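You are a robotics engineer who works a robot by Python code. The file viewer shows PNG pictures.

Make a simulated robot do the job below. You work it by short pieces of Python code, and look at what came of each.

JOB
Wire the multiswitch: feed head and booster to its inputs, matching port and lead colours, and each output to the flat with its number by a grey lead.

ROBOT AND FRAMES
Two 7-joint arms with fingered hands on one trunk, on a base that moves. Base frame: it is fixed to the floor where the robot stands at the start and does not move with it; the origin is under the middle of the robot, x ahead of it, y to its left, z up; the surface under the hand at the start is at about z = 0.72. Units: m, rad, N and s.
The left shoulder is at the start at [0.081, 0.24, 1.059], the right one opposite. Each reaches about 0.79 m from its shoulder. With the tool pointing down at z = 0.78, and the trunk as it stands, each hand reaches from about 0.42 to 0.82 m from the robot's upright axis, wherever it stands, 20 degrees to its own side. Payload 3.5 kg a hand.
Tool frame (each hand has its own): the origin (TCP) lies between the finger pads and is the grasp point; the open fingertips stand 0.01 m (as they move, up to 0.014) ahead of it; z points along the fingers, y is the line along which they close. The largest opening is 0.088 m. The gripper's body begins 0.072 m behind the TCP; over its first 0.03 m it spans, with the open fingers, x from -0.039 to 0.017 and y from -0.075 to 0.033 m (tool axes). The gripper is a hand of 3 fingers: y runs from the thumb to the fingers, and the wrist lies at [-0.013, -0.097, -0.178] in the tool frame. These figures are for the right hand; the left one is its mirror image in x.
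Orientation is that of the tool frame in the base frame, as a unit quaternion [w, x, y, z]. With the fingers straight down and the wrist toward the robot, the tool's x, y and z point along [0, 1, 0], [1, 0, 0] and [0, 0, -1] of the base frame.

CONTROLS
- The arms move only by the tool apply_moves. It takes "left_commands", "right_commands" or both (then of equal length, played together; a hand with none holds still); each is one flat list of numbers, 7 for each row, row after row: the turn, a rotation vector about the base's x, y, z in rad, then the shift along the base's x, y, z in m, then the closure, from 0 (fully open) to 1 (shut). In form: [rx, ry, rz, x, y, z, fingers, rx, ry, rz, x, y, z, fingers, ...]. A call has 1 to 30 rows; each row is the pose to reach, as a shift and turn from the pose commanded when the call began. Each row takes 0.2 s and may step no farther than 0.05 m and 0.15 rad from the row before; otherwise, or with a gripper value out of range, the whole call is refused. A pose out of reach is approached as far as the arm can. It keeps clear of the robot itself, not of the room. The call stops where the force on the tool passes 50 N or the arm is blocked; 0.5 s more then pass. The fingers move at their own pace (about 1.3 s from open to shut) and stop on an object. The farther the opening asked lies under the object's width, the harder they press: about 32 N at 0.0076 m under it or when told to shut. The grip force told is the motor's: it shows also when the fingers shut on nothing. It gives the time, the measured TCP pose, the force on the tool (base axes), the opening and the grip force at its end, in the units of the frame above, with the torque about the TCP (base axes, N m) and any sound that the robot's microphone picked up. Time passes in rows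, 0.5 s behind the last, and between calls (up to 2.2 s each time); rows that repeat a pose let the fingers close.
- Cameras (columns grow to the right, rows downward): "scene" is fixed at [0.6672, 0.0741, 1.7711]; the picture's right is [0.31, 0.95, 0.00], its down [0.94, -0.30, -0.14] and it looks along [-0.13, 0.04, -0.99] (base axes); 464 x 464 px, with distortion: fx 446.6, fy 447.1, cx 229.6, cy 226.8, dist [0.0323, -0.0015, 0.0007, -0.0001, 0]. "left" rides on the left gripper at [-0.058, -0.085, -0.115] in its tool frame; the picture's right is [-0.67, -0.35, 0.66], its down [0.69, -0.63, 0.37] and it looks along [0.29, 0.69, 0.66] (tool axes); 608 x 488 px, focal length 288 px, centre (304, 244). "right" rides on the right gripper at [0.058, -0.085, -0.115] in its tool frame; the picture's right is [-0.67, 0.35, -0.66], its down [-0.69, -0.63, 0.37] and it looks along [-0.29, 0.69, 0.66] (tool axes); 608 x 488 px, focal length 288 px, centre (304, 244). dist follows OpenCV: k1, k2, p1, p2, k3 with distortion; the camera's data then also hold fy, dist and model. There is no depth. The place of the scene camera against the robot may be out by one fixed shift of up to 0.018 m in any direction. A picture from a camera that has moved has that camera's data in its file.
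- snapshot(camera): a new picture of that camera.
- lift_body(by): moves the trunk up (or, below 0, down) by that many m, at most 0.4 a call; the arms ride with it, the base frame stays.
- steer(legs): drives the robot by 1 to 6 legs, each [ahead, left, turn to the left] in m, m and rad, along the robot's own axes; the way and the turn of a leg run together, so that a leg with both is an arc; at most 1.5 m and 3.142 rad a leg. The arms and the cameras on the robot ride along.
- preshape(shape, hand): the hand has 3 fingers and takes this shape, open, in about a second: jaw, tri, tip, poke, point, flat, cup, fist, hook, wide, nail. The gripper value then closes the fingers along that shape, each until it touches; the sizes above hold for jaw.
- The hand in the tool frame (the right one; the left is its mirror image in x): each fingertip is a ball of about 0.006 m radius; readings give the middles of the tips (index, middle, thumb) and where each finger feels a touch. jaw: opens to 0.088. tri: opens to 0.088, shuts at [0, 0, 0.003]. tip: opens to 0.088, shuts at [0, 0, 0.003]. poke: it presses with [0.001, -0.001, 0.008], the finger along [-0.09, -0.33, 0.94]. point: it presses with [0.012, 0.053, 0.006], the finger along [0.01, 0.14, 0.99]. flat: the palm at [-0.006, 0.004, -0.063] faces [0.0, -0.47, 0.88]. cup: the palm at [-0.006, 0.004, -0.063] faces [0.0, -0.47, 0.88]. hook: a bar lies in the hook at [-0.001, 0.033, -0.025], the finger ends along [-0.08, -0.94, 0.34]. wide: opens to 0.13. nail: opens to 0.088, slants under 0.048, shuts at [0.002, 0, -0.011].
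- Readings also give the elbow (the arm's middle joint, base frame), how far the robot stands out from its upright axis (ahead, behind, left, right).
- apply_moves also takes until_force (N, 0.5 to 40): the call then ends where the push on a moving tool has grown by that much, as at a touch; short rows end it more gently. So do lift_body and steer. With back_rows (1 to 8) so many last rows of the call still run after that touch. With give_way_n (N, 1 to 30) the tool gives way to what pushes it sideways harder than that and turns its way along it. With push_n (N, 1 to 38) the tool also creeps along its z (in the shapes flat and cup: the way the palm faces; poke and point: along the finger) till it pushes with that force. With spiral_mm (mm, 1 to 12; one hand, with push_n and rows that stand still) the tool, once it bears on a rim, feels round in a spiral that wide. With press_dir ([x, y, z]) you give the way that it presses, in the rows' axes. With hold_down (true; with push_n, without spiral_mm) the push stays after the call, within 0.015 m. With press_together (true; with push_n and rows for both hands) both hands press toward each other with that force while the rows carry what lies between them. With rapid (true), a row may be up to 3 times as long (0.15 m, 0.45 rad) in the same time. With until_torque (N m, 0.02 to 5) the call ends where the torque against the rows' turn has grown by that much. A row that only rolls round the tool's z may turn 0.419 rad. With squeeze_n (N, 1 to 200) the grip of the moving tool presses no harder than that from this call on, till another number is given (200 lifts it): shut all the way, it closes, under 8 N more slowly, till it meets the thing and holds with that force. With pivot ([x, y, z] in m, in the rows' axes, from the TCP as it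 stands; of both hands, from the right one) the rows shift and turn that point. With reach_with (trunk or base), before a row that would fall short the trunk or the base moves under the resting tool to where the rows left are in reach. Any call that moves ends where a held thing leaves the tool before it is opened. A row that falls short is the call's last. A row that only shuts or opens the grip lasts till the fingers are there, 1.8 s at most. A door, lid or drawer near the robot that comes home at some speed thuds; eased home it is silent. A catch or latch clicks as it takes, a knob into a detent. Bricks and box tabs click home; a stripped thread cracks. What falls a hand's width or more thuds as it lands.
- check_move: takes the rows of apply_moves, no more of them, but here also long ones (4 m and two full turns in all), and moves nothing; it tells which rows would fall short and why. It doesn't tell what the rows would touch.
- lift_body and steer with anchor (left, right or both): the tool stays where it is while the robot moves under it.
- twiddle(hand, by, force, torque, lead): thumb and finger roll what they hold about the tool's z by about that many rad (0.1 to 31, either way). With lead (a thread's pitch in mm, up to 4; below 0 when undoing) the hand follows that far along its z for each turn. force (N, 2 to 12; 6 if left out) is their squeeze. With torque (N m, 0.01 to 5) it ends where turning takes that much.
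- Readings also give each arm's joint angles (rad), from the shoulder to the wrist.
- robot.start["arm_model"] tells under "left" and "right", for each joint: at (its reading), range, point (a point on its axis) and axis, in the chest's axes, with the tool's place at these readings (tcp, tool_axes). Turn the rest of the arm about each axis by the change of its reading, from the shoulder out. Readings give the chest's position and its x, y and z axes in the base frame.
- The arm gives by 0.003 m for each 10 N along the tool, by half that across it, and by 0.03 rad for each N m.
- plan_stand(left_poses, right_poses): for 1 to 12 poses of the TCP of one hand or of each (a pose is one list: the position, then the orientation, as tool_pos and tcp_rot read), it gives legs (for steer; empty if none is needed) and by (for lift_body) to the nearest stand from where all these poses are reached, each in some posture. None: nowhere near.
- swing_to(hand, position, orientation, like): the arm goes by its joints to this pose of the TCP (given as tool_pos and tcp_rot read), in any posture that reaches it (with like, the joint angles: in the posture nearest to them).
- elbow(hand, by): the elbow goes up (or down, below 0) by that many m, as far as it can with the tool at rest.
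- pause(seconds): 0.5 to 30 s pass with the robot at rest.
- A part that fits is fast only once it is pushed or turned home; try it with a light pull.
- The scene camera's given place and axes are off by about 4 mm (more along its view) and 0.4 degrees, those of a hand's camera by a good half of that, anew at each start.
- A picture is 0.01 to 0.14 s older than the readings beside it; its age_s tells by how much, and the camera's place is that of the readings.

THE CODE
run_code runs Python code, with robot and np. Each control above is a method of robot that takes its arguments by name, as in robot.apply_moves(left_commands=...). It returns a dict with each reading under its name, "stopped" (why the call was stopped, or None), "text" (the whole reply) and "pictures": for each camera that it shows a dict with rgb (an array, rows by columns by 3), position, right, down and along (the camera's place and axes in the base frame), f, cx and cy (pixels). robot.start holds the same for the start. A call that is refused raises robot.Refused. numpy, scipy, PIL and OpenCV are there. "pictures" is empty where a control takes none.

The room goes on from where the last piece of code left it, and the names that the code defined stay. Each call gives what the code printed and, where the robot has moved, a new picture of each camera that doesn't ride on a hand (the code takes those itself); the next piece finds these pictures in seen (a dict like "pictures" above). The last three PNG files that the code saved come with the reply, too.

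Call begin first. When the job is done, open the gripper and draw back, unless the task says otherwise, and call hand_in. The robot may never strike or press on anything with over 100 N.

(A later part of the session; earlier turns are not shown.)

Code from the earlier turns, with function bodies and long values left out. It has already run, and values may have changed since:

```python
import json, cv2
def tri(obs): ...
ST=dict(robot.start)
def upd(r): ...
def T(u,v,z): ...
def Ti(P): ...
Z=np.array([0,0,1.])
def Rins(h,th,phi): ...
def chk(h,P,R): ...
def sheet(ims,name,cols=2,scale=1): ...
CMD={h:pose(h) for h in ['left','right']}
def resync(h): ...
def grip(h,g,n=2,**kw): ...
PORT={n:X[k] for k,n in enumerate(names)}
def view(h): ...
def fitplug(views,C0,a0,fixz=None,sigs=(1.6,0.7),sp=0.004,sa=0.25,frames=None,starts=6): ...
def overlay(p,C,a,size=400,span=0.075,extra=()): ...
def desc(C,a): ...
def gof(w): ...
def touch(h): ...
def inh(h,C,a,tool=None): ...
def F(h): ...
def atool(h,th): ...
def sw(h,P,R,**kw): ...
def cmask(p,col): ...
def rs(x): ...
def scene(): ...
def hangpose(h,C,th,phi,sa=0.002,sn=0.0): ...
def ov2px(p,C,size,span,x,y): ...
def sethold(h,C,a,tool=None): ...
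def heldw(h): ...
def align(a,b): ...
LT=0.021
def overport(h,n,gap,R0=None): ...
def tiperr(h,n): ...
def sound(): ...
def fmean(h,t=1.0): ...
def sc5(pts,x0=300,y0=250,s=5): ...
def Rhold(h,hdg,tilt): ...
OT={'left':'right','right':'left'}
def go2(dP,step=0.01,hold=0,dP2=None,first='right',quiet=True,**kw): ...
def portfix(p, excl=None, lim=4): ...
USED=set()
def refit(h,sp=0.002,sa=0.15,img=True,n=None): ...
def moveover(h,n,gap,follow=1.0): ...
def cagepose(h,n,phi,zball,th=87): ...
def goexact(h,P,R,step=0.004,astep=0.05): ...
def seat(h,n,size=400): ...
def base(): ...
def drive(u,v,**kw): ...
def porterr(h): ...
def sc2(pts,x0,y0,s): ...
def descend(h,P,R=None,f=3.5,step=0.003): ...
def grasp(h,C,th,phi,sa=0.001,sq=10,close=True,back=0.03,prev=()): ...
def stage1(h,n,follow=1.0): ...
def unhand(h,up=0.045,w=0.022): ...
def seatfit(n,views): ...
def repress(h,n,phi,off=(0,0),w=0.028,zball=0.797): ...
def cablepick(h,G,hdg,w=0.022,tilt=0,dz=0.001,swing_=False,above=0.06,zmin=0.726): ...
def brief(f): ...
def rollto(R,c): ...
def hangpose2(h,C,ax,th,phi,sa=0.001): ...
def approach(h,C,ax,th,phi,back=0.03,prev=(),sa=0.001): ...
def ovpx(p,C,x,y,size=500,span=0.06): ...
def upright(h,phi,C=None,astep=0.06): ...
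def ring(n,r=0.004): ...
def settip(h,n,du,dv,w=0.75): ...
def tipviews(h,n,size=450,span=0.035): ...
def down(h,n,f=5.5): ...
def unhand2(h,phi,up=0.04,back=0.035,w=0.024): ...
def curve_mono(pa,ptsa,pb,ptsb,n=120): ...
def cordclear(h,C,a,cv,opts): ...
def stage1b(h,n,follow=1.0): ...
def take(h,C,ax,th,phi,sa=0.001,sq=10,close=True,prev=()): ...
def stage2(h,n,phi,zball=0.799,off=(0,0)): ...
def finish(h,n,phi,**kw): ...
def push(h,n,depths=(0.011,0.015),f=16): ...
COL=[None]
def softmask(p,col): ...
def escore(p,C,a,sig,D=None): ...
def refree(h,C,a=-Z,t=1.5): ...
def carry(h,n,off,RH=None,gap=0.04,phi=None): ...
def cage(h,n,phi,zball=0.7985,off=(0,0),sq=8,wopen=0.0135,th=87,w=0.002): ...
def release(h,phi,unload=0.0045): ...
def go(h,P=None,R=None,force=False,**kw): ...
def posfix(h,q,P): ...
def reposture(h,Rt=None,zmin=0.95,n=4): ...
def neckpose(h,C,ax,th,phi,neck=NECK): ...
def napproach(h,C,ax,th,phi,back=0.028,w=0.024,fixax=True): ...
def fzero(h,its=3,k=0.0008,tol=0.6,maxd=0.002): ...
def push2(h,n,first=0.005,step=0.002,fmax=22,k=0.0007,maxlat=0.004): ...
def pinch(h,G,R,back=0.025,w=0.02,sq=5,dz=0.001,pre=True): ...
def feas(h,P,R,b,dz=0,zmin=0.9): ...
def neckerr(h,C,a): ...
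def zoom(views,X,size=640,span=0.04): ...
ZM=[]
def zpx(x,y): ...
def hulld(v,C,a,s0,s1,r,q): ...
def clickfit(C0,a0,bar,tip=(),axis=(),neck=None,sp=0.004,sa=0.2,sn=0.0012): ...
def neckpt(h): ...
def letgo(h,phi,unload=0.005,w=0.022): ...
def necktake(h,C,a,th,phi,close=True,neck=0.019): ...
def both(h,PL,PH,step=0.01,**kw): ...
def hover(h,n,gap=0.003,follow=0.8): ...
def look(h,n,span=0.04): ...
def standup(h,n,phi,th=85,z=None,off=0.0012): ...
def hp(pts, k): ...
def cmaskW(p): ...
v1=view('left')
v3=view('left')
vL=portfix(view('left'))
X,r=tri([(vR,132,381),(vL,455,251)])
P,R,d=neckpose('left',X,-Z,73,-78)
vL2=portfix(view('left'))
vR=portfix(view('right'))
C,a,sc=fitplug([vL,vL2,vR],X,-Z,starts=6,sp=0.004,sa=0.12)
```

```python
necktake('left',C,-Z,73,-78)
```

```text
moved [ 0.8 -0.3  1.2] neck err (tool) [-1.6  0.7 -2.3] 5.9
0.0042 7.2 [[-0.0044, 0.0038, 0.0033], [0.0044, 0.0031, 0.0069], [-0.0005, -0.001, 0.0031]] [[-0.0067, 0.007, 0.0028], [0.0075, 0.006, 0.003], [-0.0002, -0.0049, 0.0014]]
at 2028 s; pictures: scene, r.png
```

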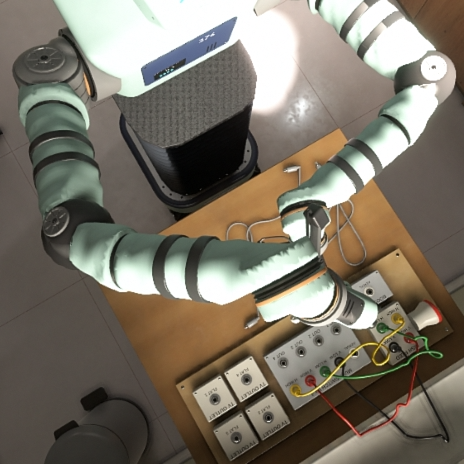

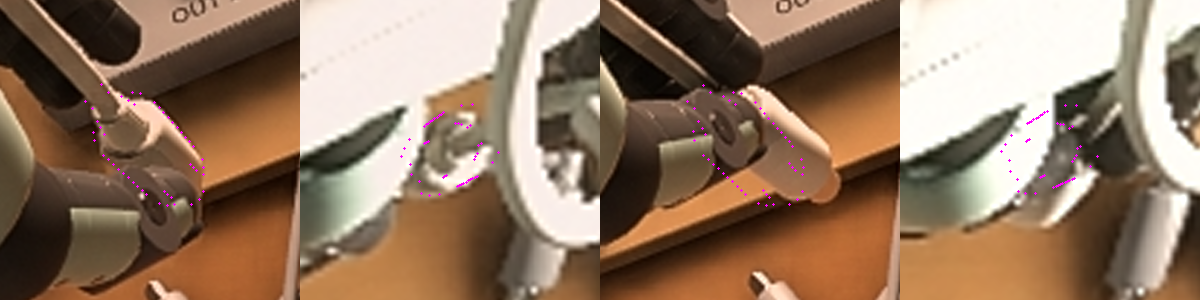

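```python
h='left'
go('left',CMD['left'][0]+0.015*Z,step=0.01,quiet=True)
N=neckpt(h); P=N+T(-0.02,-0.13,0.19); R=Rins('right',50,100); print(chk('right',P,R))
go('right',P,R,step=0.01,astep=0.06,quiet=True,hold=2)
c=CMD[h][1].T@(N-CMD[h][0]); R=Rins(h,81,-75)
go(h,N-R@c,R,astep=0.05,quiet=True,hold=2)
print(F('left'),touch('left'),ST['left_fingertips'],ST['left_finger_force'])
va=portfix(view('left')); vb=portfix(view('right'))
C,a,sc=fitplug([va,vb],neckpt(h)-0.02*Z,-Z,starts=6,sp=0.002,sa=0.15); print(desc(C,a),inh(h,C,a),sc)
zoom([va,vb],C,span=0.05); sheet([overlay(v,C,a,400,0.05) for v in (va,vb)]+[cv2.resize(v['rgb'],(500,400)) for v in (va,vb)],'r.png',4,0.8)
```

```text
every row is in reach
[-0.3  0.1 -0.1] [[-0.0036, 0.0031, 0.0039], [0.004, 0.0039, 0.0103], [-0.0017, -0.0024, 0.0032]] [[-0.0075, 0.0061, 0.0032], [0.0081, 0.0057, 0.0028], [-0.0006, -0.0082, 0.0024]] 0.1
C [0.7211 0.0558 0.889 ] head 65.3 pitch -82.3 inhand c [ 3.6  0.7 22. ] th 75.3 yaw 4.9 5.46934692207745
at 2038 s; pictures: scene, z.png, r.png
```

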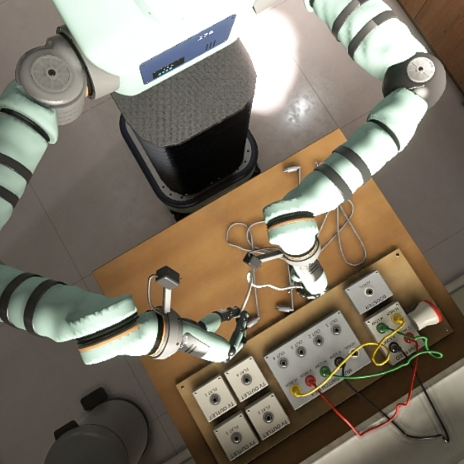

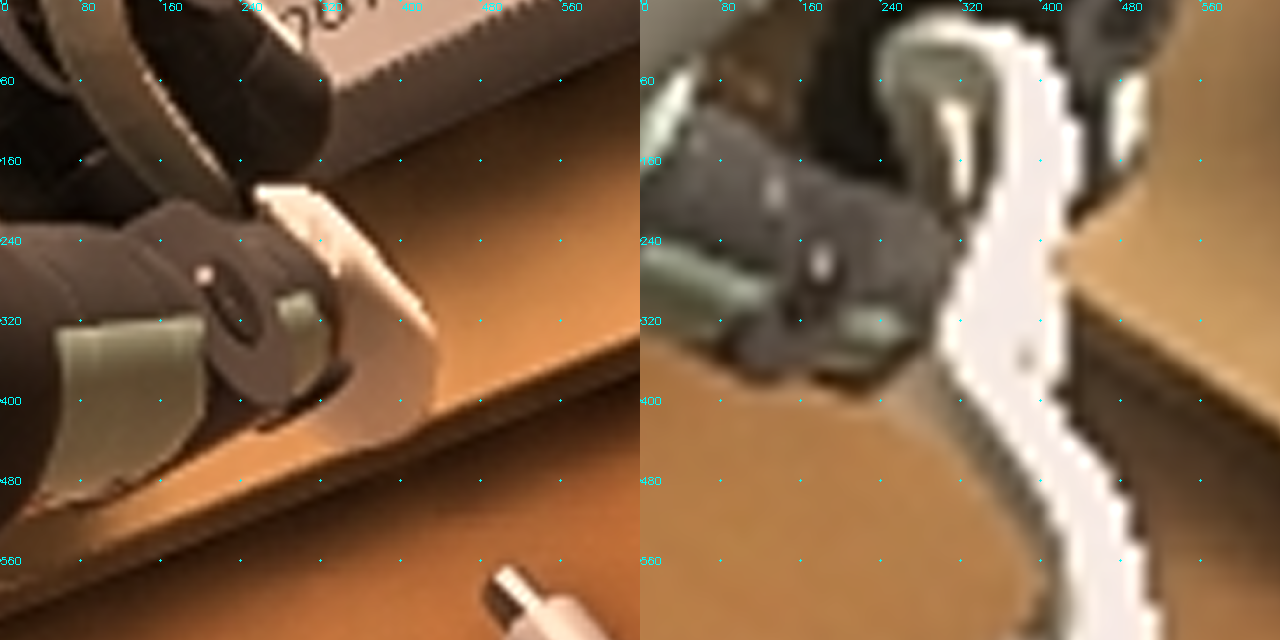

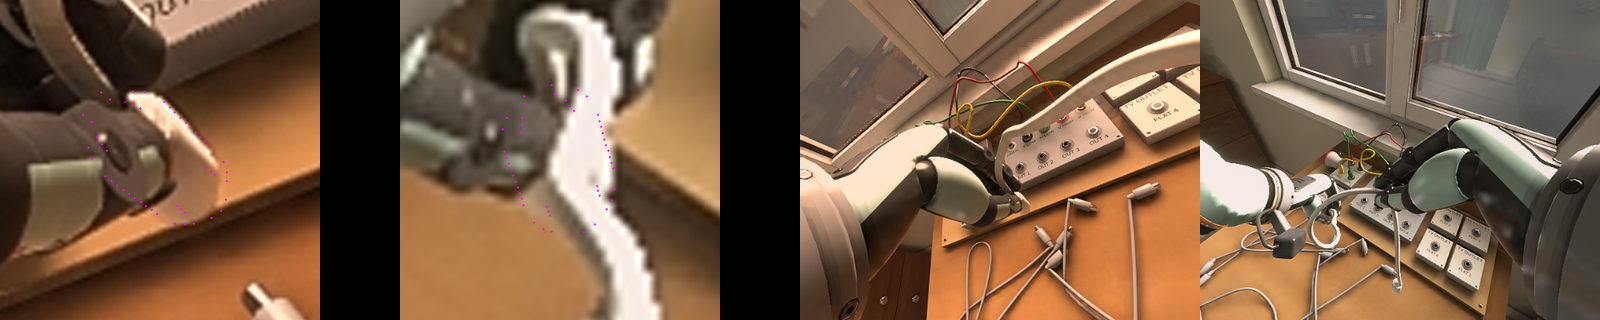

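```python
N=neckpt(h); P=N+T(0.0,-0.075,0.245); R=Rins('right',50,105); print(chk('right',P,R))
go('right',P,R,step=0.008,astep=0.06,quiet=True,hold=2,until_force=2)
c=CMD[h][1].T@(N-CMD[h][0]); R=Rins(h,74,-75)
go(h,N-R@c,R,astep=0.05,quiet=True,hold=2)
print(F('left'),touch('left'),ST['left_fingertips'],ST['left_finger_force'])
va=portfix(view('left')); vb=portfix(view('right'))
zoom([va,vb],neckpt(h)-0.02*Z,span=0.05); sheet([va,vb],'r.png',2)
```

```text
every row is in reach
[-0.1 -0.6  0.3] [[-0.0031, 0.0024, 0.0034], -, [-0.0009, -0.0018, 0.0034]] [[-0.0075, 0.0061, 0.0032], [0.0081, 0.0057, 0.0028], [-0.0006, -0.0082, 0.0024]] 0.6
at 2044 s; pictures: scene, z.png, r.png
```

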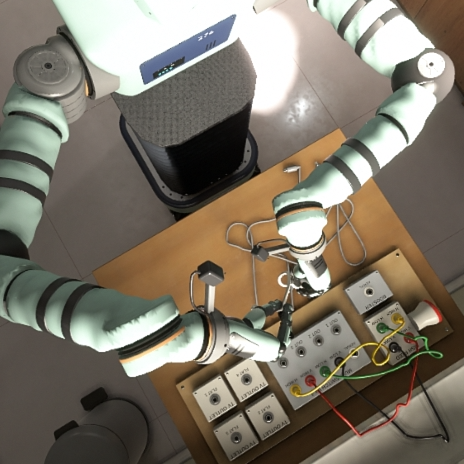

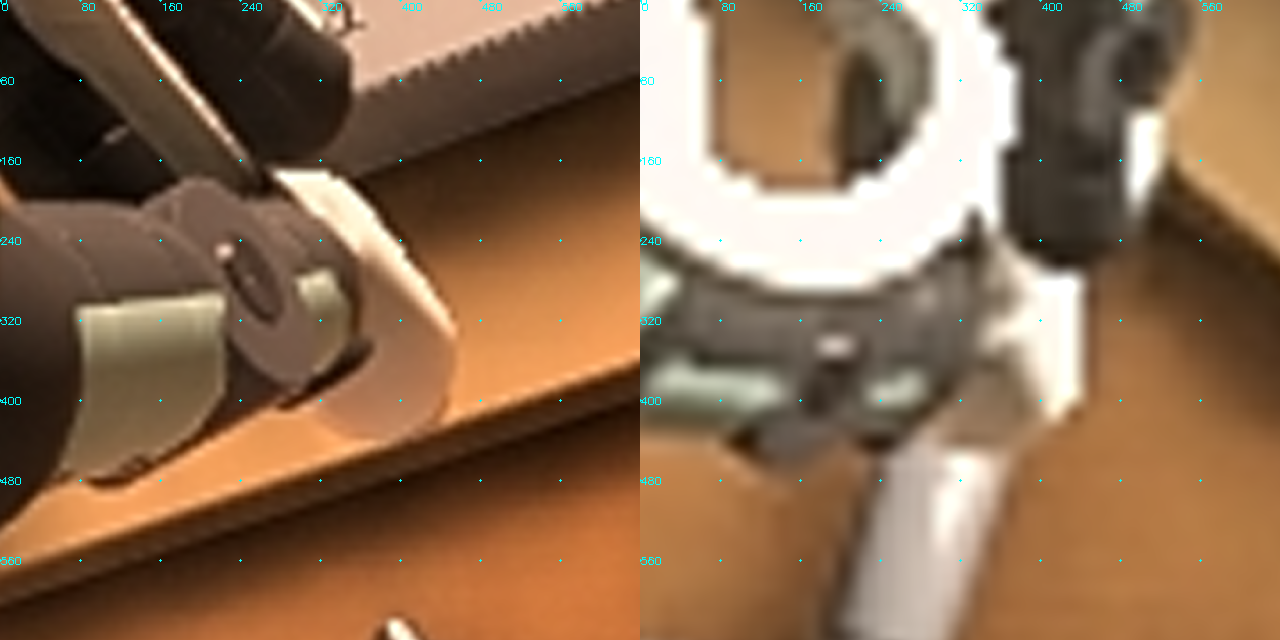

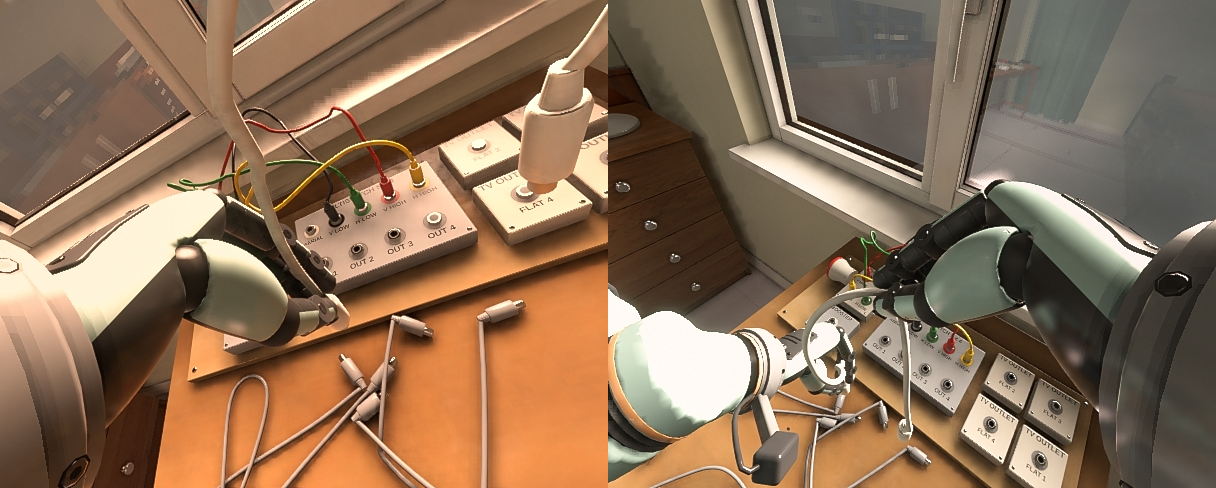

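```python
C3,a3=clickfit(neckpt(h)-0.022*Z,-Z,[(330,173),(370,212),(415,275),(452,325),(455,370),(440,412),(405,436),(365,440),(325,425),(298,408),(1080,275),(1082,340),(1080,400),(1050,420),(1005,447),(950,447)],axis=[(228,165)],sa=0.3)
print(inh('left',C3,a3),np.round(Ti(C3-0.018*a3-neckpt('left'))*1000,1))
sheet([overlay(v,C3,a3,500,0.05) for v in (va,vb)],'r.png',2)
```

```text
C [0.7231 0.0566 0.8855] head 70.5 pitch -85.5 rms 0.72 tip sd [0.5 0.6 1.4]
inhand c [ 5.6  1.7 25.7] th 70.4 yaw 2.6 [ 2.  -1.4 -5.8]
at 2044 s; pictures: r.png
```

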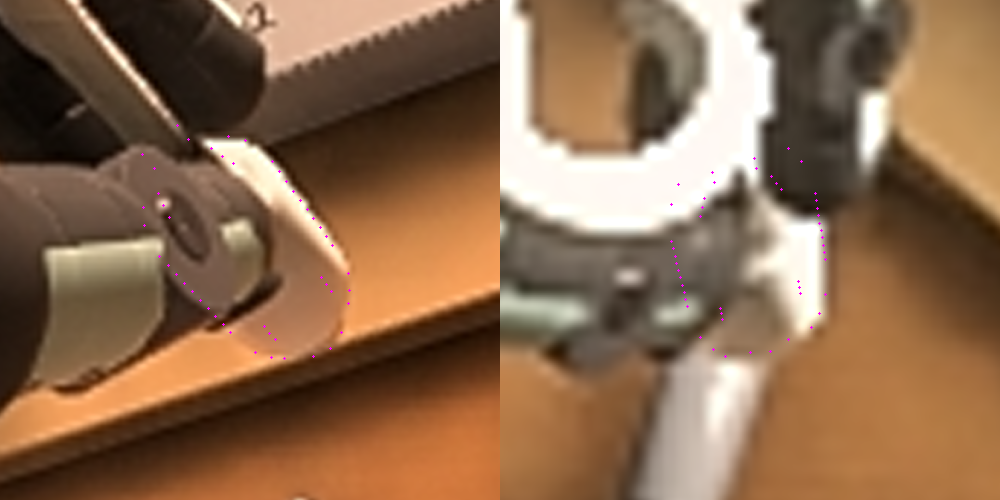

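```python
sethold(h,C3,a3)
drive(0.21,0.06)
upd(robot.lift_body(by=-0.06)); resync('left'); resync('right')
N=neckpt(h); print(Ti(N),Ti(CMD['right'][0]-N))
d=T(0.825,0.104,0.835)-N; go2(d,step=0.008,first=h,hold=2)
va=portfix(view('left')); vb=portfix(view('right')); vS=scene(); sheet([va,vb],'r.png',2)
```

```text
base [0.2027 0.0561 0.217 ] None
[0.8035 0.0294 0.851 ] [-0.0011 -0.0733  0.2465]
at 2053 s; pictures: scene, r.png
```

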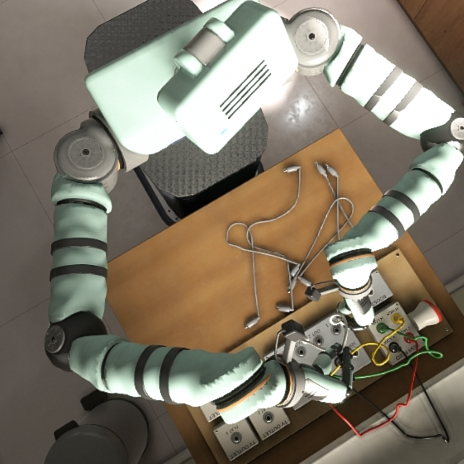

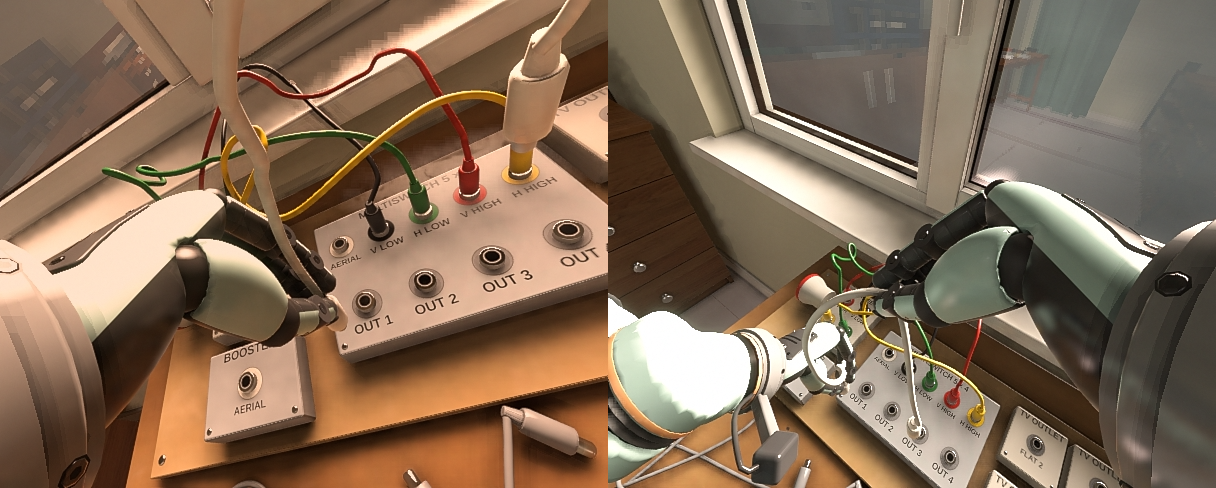

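```python
n='aer'
C,a=heldw(h); d=PORT[n]+0.016*Z-(C+LT*a); print(Ti(d))
go2(d[2]*Z,step=0.005,first=h)
dh=d-d[2]*Z
r=go2(dh,step=0.005,first=h,dP2=dh*0.8,until_force=2.5)
print(tiperr(h,n),F(h),touch(h),F(OT[h]))
va=portfix(view('left')); vb=portfix(view('right')); sheet([va,vb],'r.png',2); zoom([va,vb],heldw(h)[0]-0.01*Z,span=0.06)
```

```text
[ 0.0876 -0.0038 -0.0111]
(array([-0.3, -0.6, 16.8]), 4.5) [-0.1  1.  -0.1] [-, [0.0036, 0.0035, 0.008], [-0.0012, -0.0021, 0.004]] [-0.8 -0.2 -0.5]
at 2063 s; pictures: scene, r.png, z.png
```

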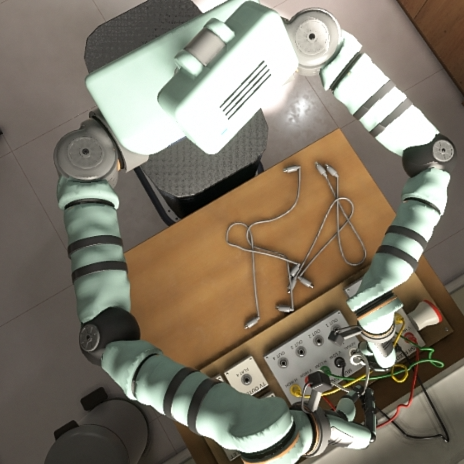

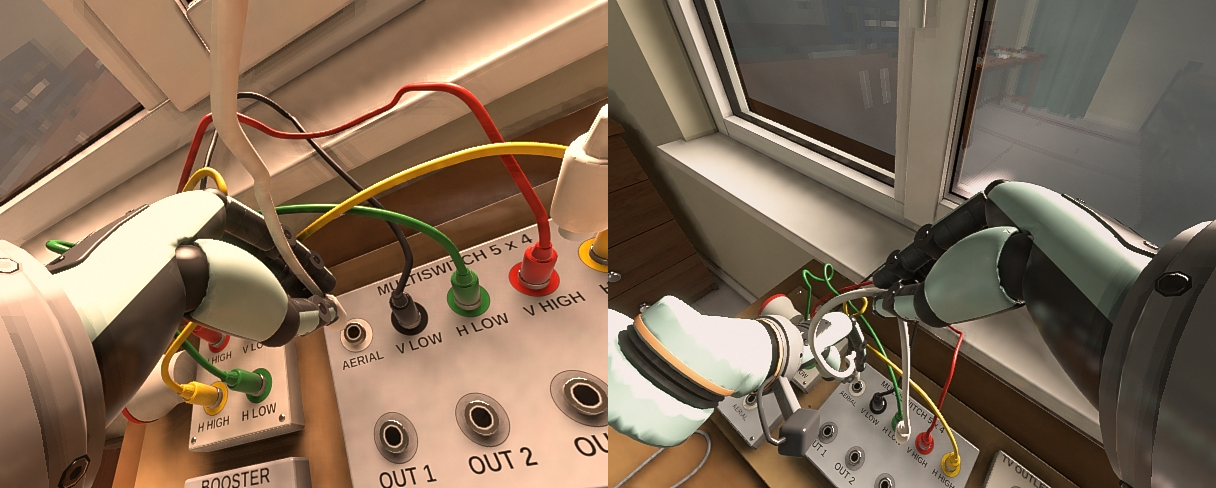

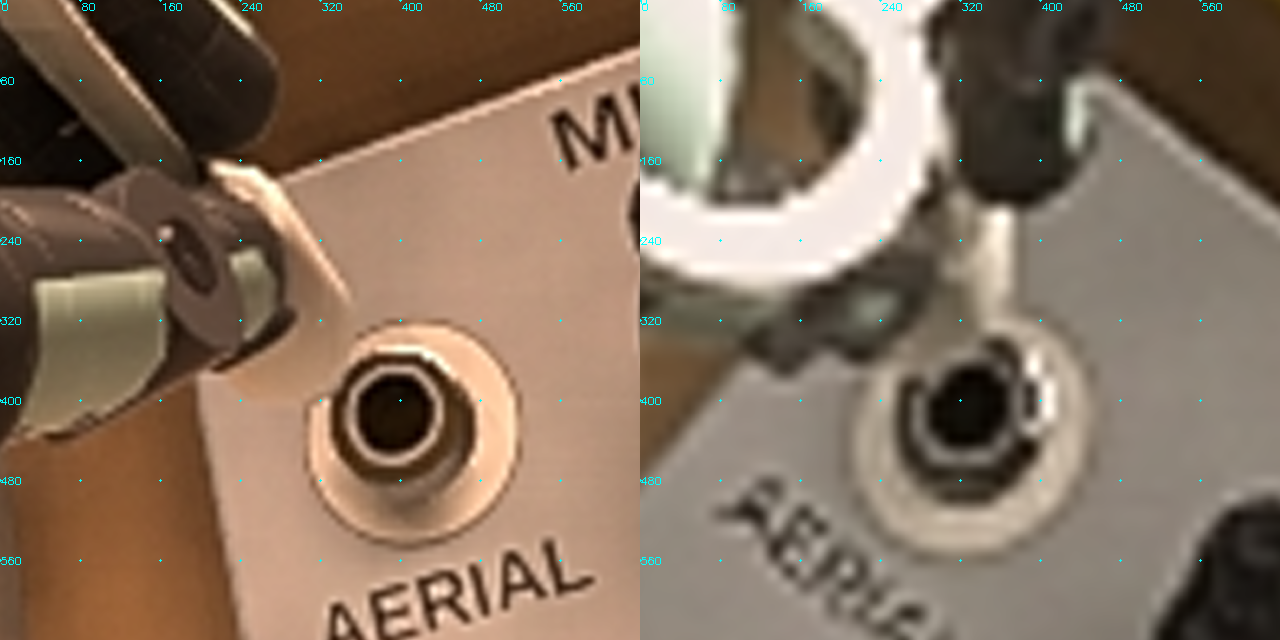

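```python
C,a=heldw(h)
C3,a3=clickfit(C,a,[(255,170),(290,215),(325,262),(352,305),(350,345),(325,385),(285,402),(245,395),(215,372),(1015,210),(1017,270),(1015,312),(985,345),(950,372),(910,365)],axis=[(178,165)],sa=0.2,sp=0.002)
print(inh('left',C3,a3),np.round(Ti(C3-0.018*a3-neckpt('left'))*1000,1),np.round(Ti(C3+LT*a3-PORT[n])*1000,1))
sheet([overlay(v,C3,a3,500,0.05) for v in (va,vb)],'r.png',2)
```

```text
C [0.9177 0.1051 0.7983] head 74.8 pitch -84.4 rms 1.01 tip sd [0.7 0.8 1.4]
inhand c [ 8.8  3.7 25.6] th 69.3 yaw 2.9 [ 3.2  1.6 -6.6] [ 0.8  3.3 16.1]
at 2063 s; pictures: r.png
```

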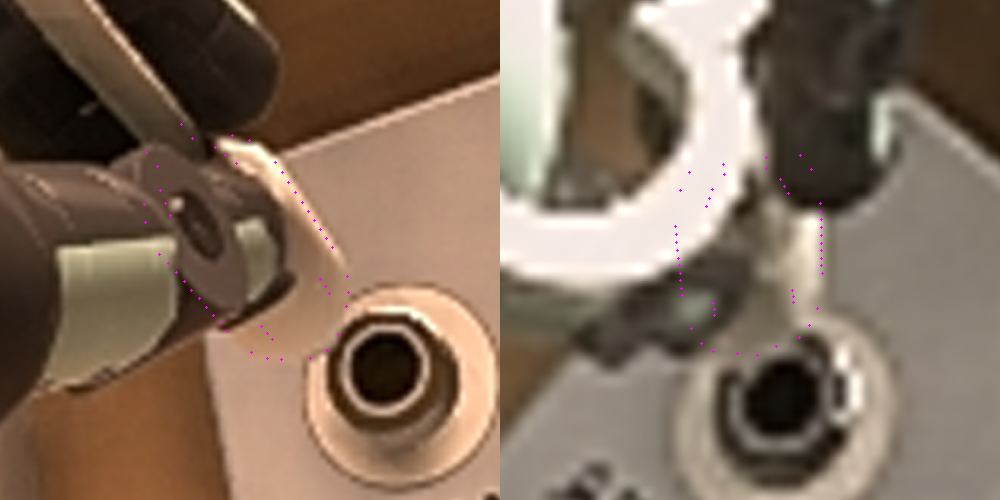

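```python
sethold(h,C3,a3); hover(h,n,0.003,follow=1.0)
```

```text
(array([-0.1, -0.7,  1.6]), 5.6) [-0.1 -0.7  0.5] [ 1.2  0.6 -0.7] [-, [0.0039, 0.0036, 0.008], [-0.0005, -0.0023, 0.0041]]
at 2070 s; pictures: scene, z.png
```

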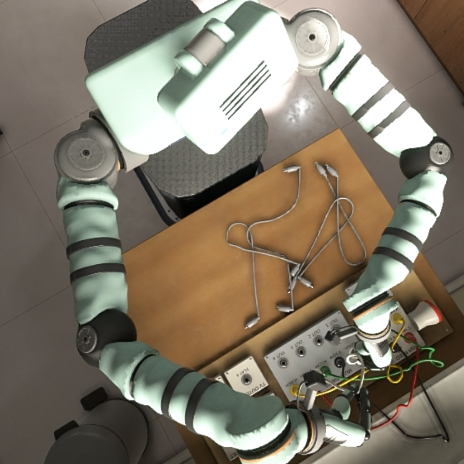

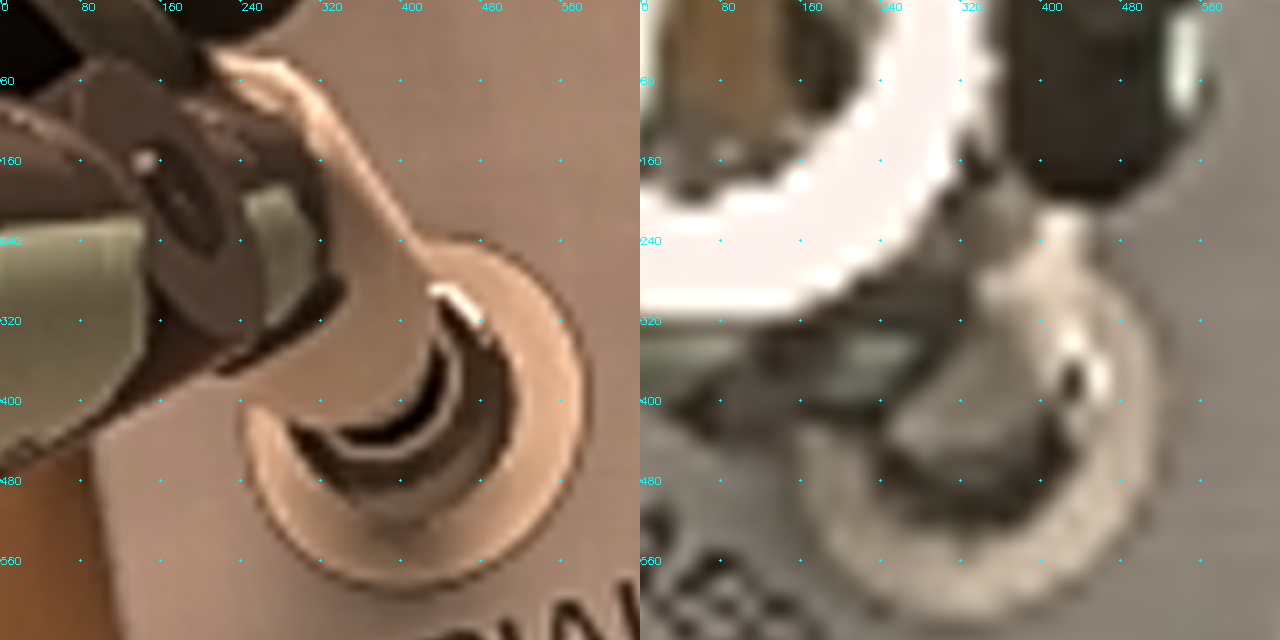

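```python
r=go2(-0.007*Z,step=0.001,until_force=3,first=h,dP2=-0.008*Z); print(tiperr(h,n),sound(),np.round(Ti(neckpt(h)-PORT[n])*1000,1),np.round(Ti(fmean(h,0.6)),1),touch(h))
look(h,n)
```

```text
(array([ 0.1, -0.5, -3.2]), 5.6) [] [-4.1 -5.9 42.2] [0.6 0.5 0.9] [[-0.0025, 0.0026, 0.0042], [0.005, 0.0053, 0.009], [-0.0012, -0.0011, 0.0039]]
at 2077 s; pictures: scene, z.png
```

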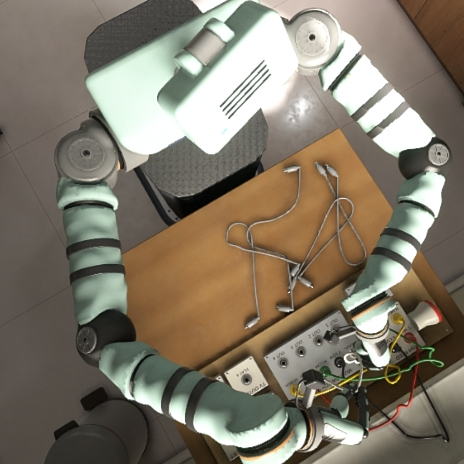

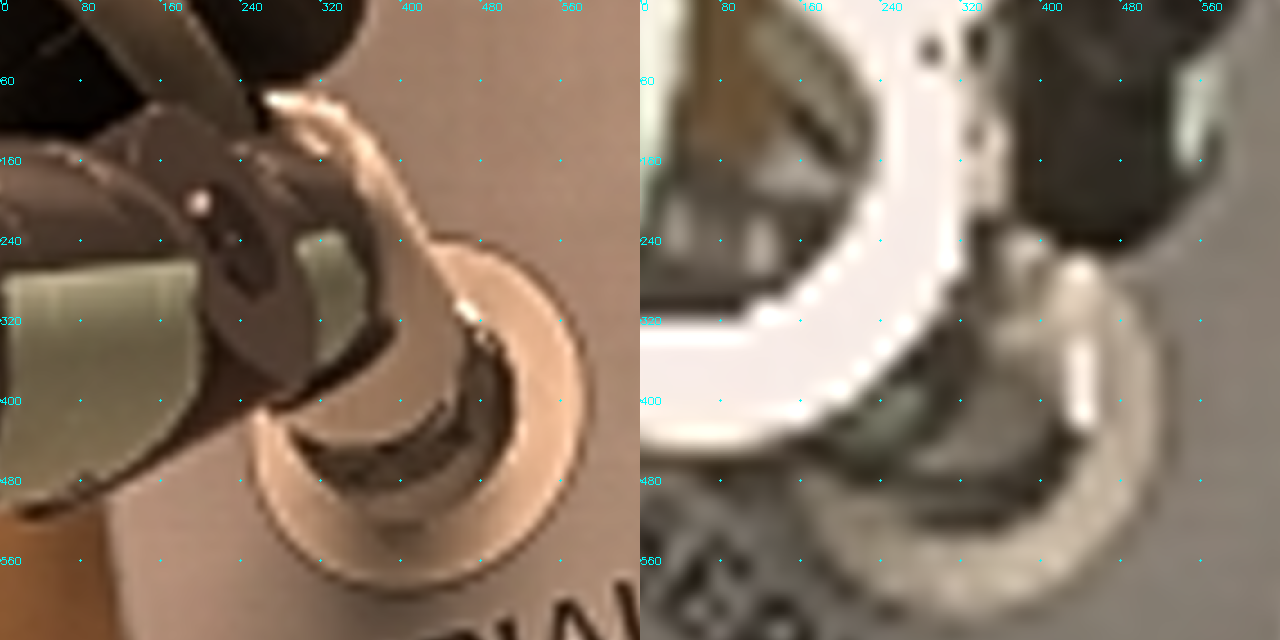

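```python
standup(h,n,-75,z=0.0395)
look(h,n)
```

```text
neck [-4.1 -6.  42.2]
neck [ 0.4 -0.7 38.3] [ 0.1 -0.6  0.7] [[-0.0024, 0.0027, 0.0031], -, [0.0001, -0.0024, 0.0041]] 0.7
at 2081 s; pictures: scene, z.png
```

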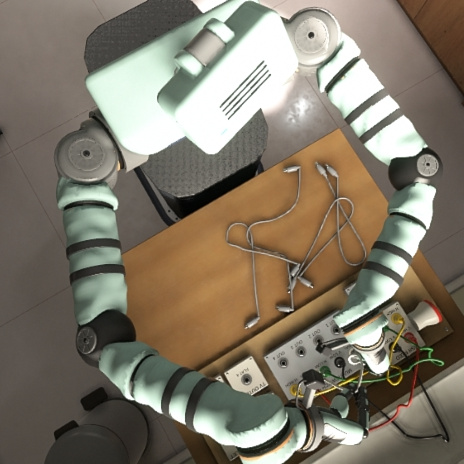

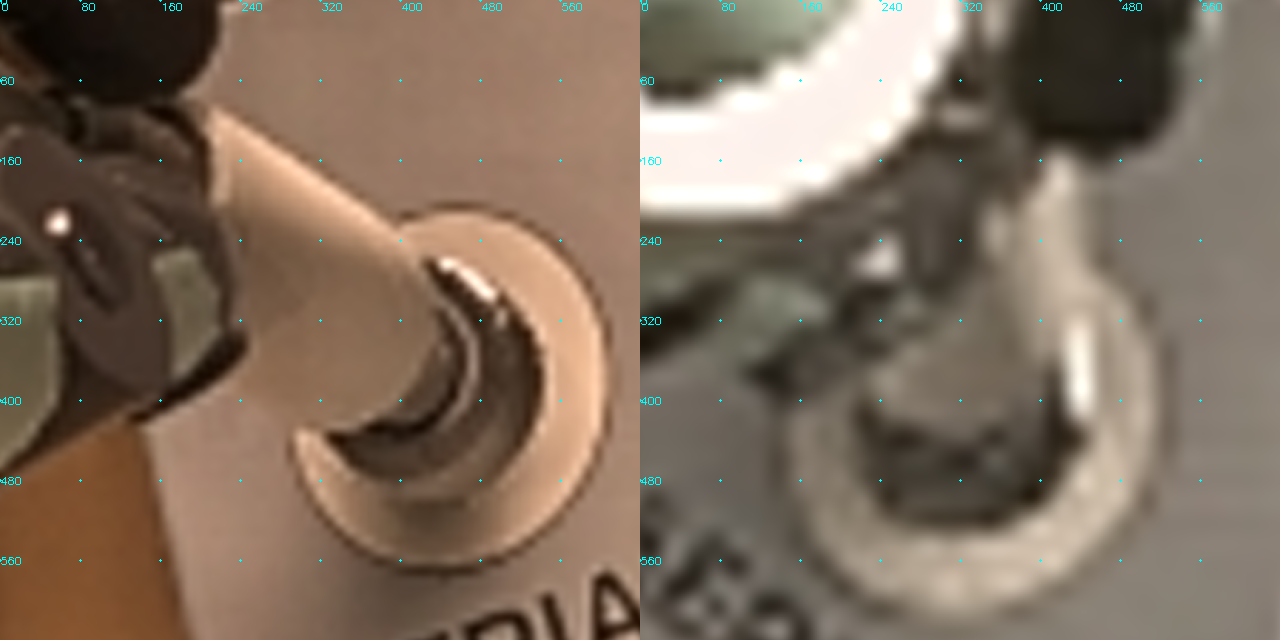

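```python
go('right',CMD['right'][0]-0.006*Z,quiet=True)
ok=push2(h,n,first=0.006,fmax=14,k=0); print(ok,np.round(Ti(neckpt(h)-PORT[n])*1000,1))
look(h,n)
```

```text
z 0.7987 [0.3 1.1 7.2] [] None [[-0.0035, 0.0035, 0.0021], [0.0053, 0.0031, 0.0074], [-0.0005, -0.0026, 0.0038]]
z 0.7977 [0.6 1.5 8.7] [] None [[-0.0028, 0.0026, 0.0037], [0.0053, 0.0029, 0.009], [-0.0002, -0.0032, 0.0043]]
z 0.7972 [ 0.8  1.7 11. ] [] None [-, [0.0059, 0.0031, 0.0078], [-0.0004, -0.0046, 0.0047]]
z 0.7951 [ 0.8  1.5 11.9] [] None [-, [0.0062, 0.0017, 0.0067], [-0.0007, -0.0037, 0.0057]]
z 0.7927 [-0.1  1.5 10. ] ['heard: snap'] None [[-0.0025, 0.0028, 0.0036], [0.0061, 0.0025, 0.0068], [0.0, -0.0041, 0.0047]]
True [-1.1 -0.  28.5]
at 2094 s; pictures: scene, z.png
```

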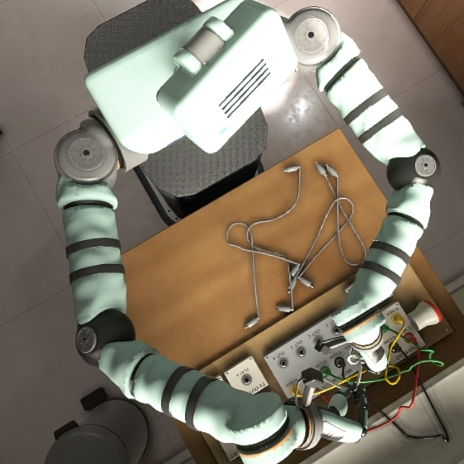

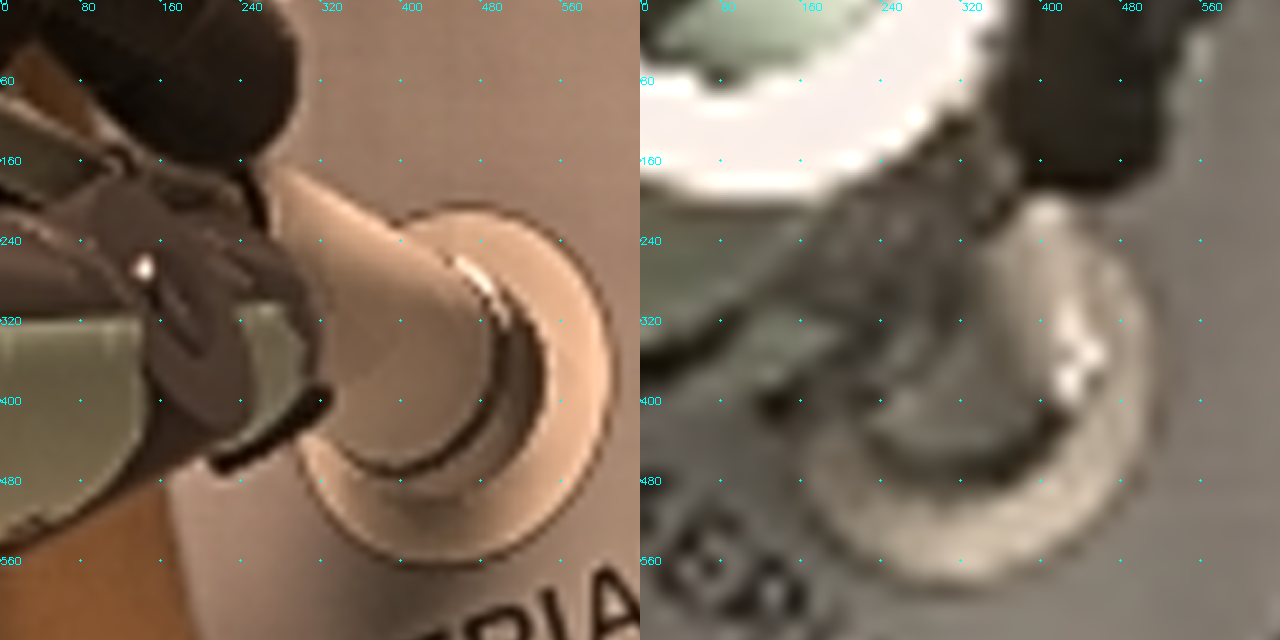

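```python
USED.add('aer')
letgo('left',-75)
v1=view('left')
r=go('left',CMD['left'][0]+T(-0.03,0.012,0.0),step=0.005,quiet=True,until_force=3)
r=go('left',CMD['left'][0]+T(-0.07,0.02,0.01),step=0.008,quiet=True,until_force=3)
print(F('left'),F('right'))
r=go('left',T(0.76,0.24,0.89),Rins('left',55,-78),step=0.02,quiet=True)
vL=view('left'); vR=view('right'); sheet([v1,vL,vR],'r.png',2)
```

```text
letgo None [0.2 0.2 0.1] [ 0.2  0.2 -0.8] None []
[-1.   0.4  0.6] [-0.  -0.6 -0.4]
at 2111 s; pictures: scene, r.png
```

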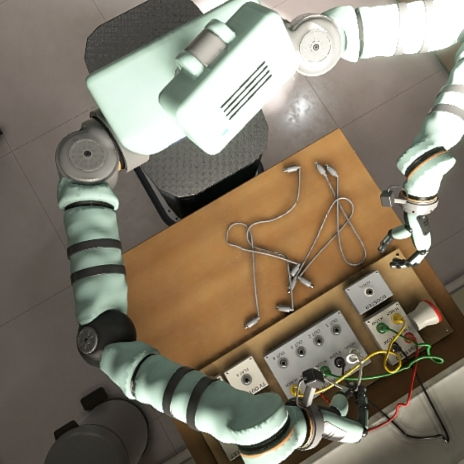

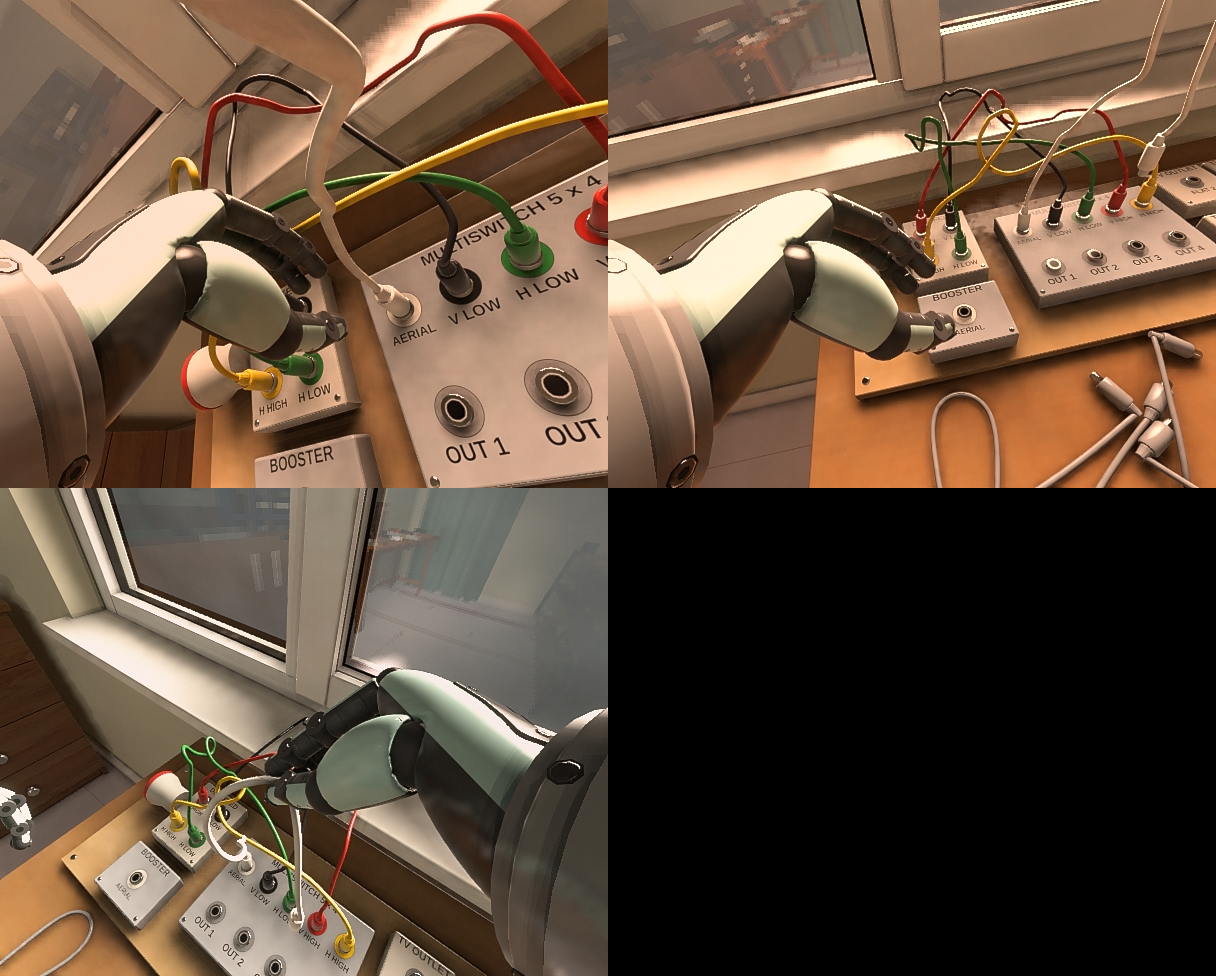

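```python
AA=PORT['aer']+0.04*Z
for P,R in [(T(0.83,0.04,1.025),Rins('right',50,75)),(T(0.81,0.13,1.02),Rins('right',48,62))]:
    print(np.linalg.norm(P-AA),chk('right',P,R))
    r=go('right',P,R,step=0.008,astep=0.05,until_force=2.5)
    if r['stopped']: break
go('left',T(0.76,0.20,0.89),Rins('left',65,-80),step=0.02,quiet=True)
upd(robot.pause(seconds=3))
vL=portfix(view('left')); vR=portfix(view('right')); sheet([vL,vR],'r.png',2)
```

```text
0.24854301443659532 every row is in reach
right T [0.8299 0.0408 1.0242] F [ 0.6  0.2 -0.5] w 0.0 gf 5.3 q [ 1.97  1.02 -1.04  1.81  1.59 -1.45  2.25] el [ 0.6  -0.31  1.07] stop None
0.24509128168383643 every row is in reach
right T [0.8107 0.1294 1.0182] F [ 0.6  0.4 -0.6] w 0.0 gf 5.0 q [ 2.16  0.74 -1.21  1.76  1.52 -1.7   2.81] el [ 0.62 -0.22  1.1 ] stop None
at 2128 s; pictures: scene, r.png
```

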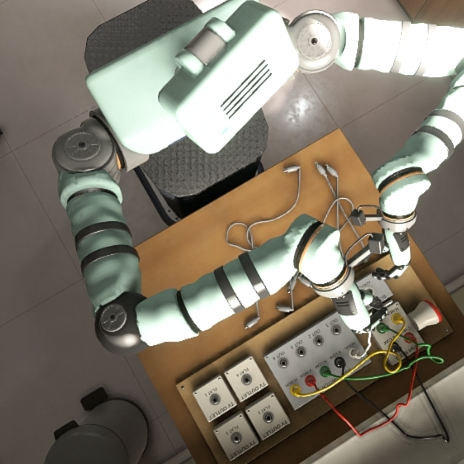

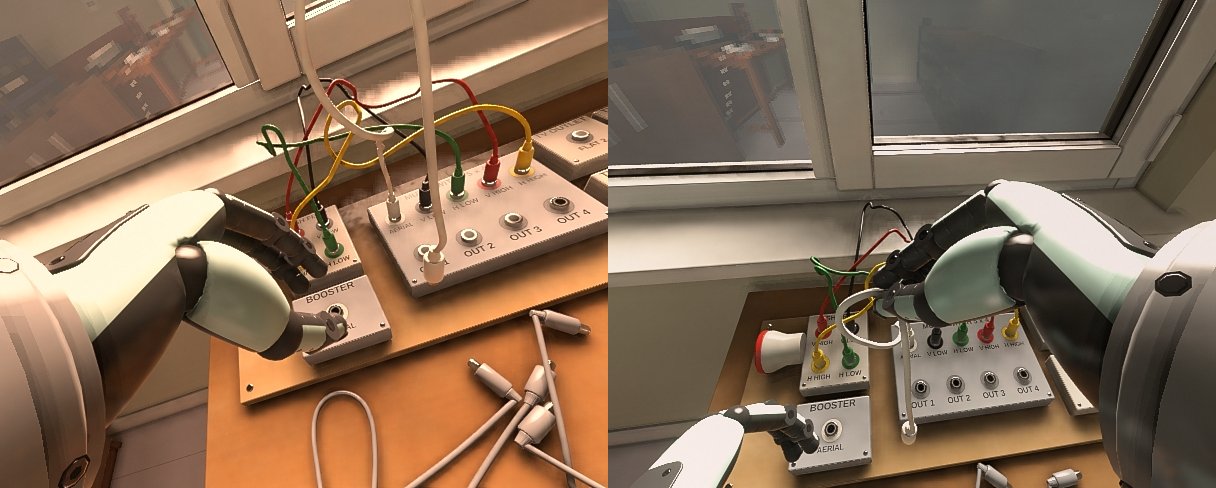

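```python
def prefit(h,uvh,uvo,vh,vo,th,phi,back=0.045):
    X,r=tri([(vh,*uvh),(vo,*uvo)]); print(Ti(X),r)
    P,R,d=neckpose(h,X,-Z,th,phi)
    go(h,P-back*d,R,g=gof(0.024),step=0.02,quiet=True)
    upd(robot.pause(seconds=2))
    v2=portfix(view(h)); v3=portfix(view(OT[h])); print(v2.get('nfix'),v3.get('nfix'))
    C,a,sc=fitplug([vh,v2,v3],X,-Z,starts=6,sp=0.004,sa=0.15); print(desc(C,a),round(sc,1))
    sheet([overlay(v,C,a,420,0.06) for v in (vh,v2,v3)],'r.png',3); ZM[:]=[(v,C.copy(),420,0.06) for v in (vh,v2,v3)]
    return C,a
C,a=prefit('left',(433,268),(300,432),vL,vR,73,-80)
```

```text
[0.7921 0.1209 0.8278] [[-0.9, -0.2], [0.5, 0.4]]
None 4
C [0.7935 0.1194 0.8275] head -17.4 pitch -87.5 6.0
at 2131 s; pictures: scene, r.png
```

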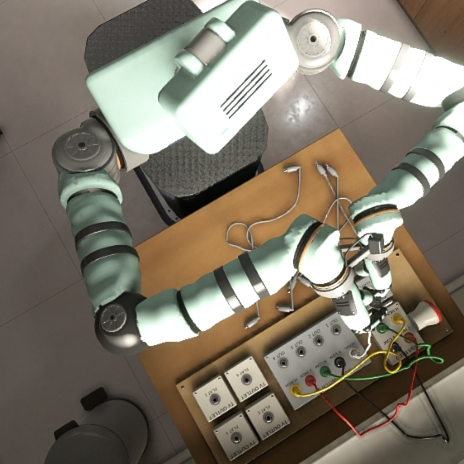

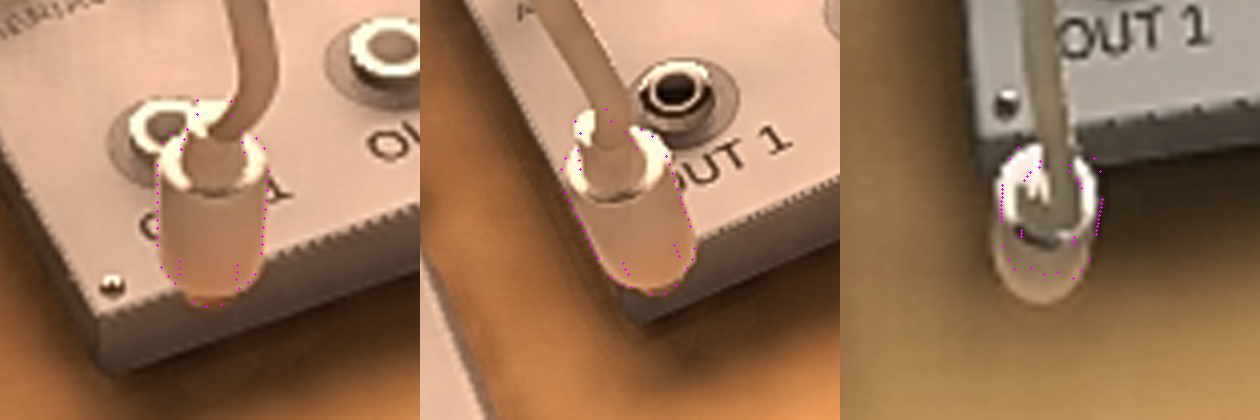

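```python
necktake('left',T(0.7927,0.12,0.828),-Z,73,-80)
```

```text
moved [-0.7 -2.4  0. ] neck err (tool) [-2.2 -1.   0.4] 5.1
0.0052 6.5 [-, [0.0044, 0.0063, 0.0072], [0.0001, 0.0001, 0.0045]] [[-0.0075, 0.0042, 0.0021], [0.0066, 0.01, 0.0028], [-0.0012, -0.0053, 0.0014]]
at 2137 s; pictures: scene, r.png
```

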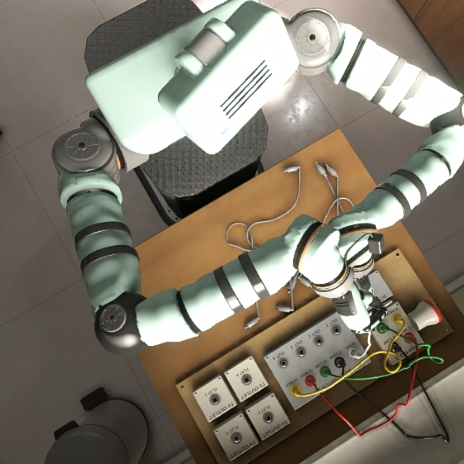

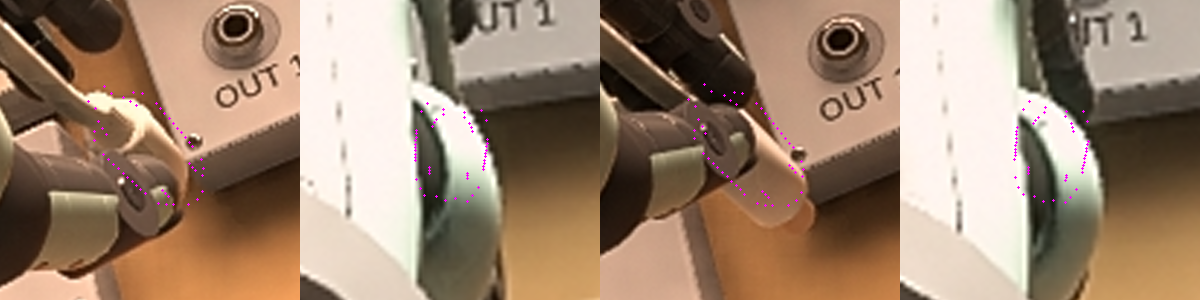

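```python
n='boo'
both('left',T(0.785,0.20,0.83),T(0.80,0.125,0.965),step=0.008,until_force=2.5)
go('right',None,Rins('right',45,80),astep=0.06,quiet=True,hold=2)
upd(robot.pause(seconds=1.5))
print(F('left'),F('right'),touch('left'),ST['left_finger_force'])
va=portfix(view('left')); vb=portfix(view('right')); sheet([va,vb],'r.png',2)
zoom([va,vb],neckpt(h)-0.022*Z,span=0.05)
```

```text
[ 0.2 -0.3  0.1] [-0.4 -0.7  1.4] [[-0.003, 0.0036, 0.002], [0.0041, 0.0065, 0.0042], [0.0018, -0.0001, 0.0029]] 7.2
at 2145 s; pictures: scene, r.png, z.png
```

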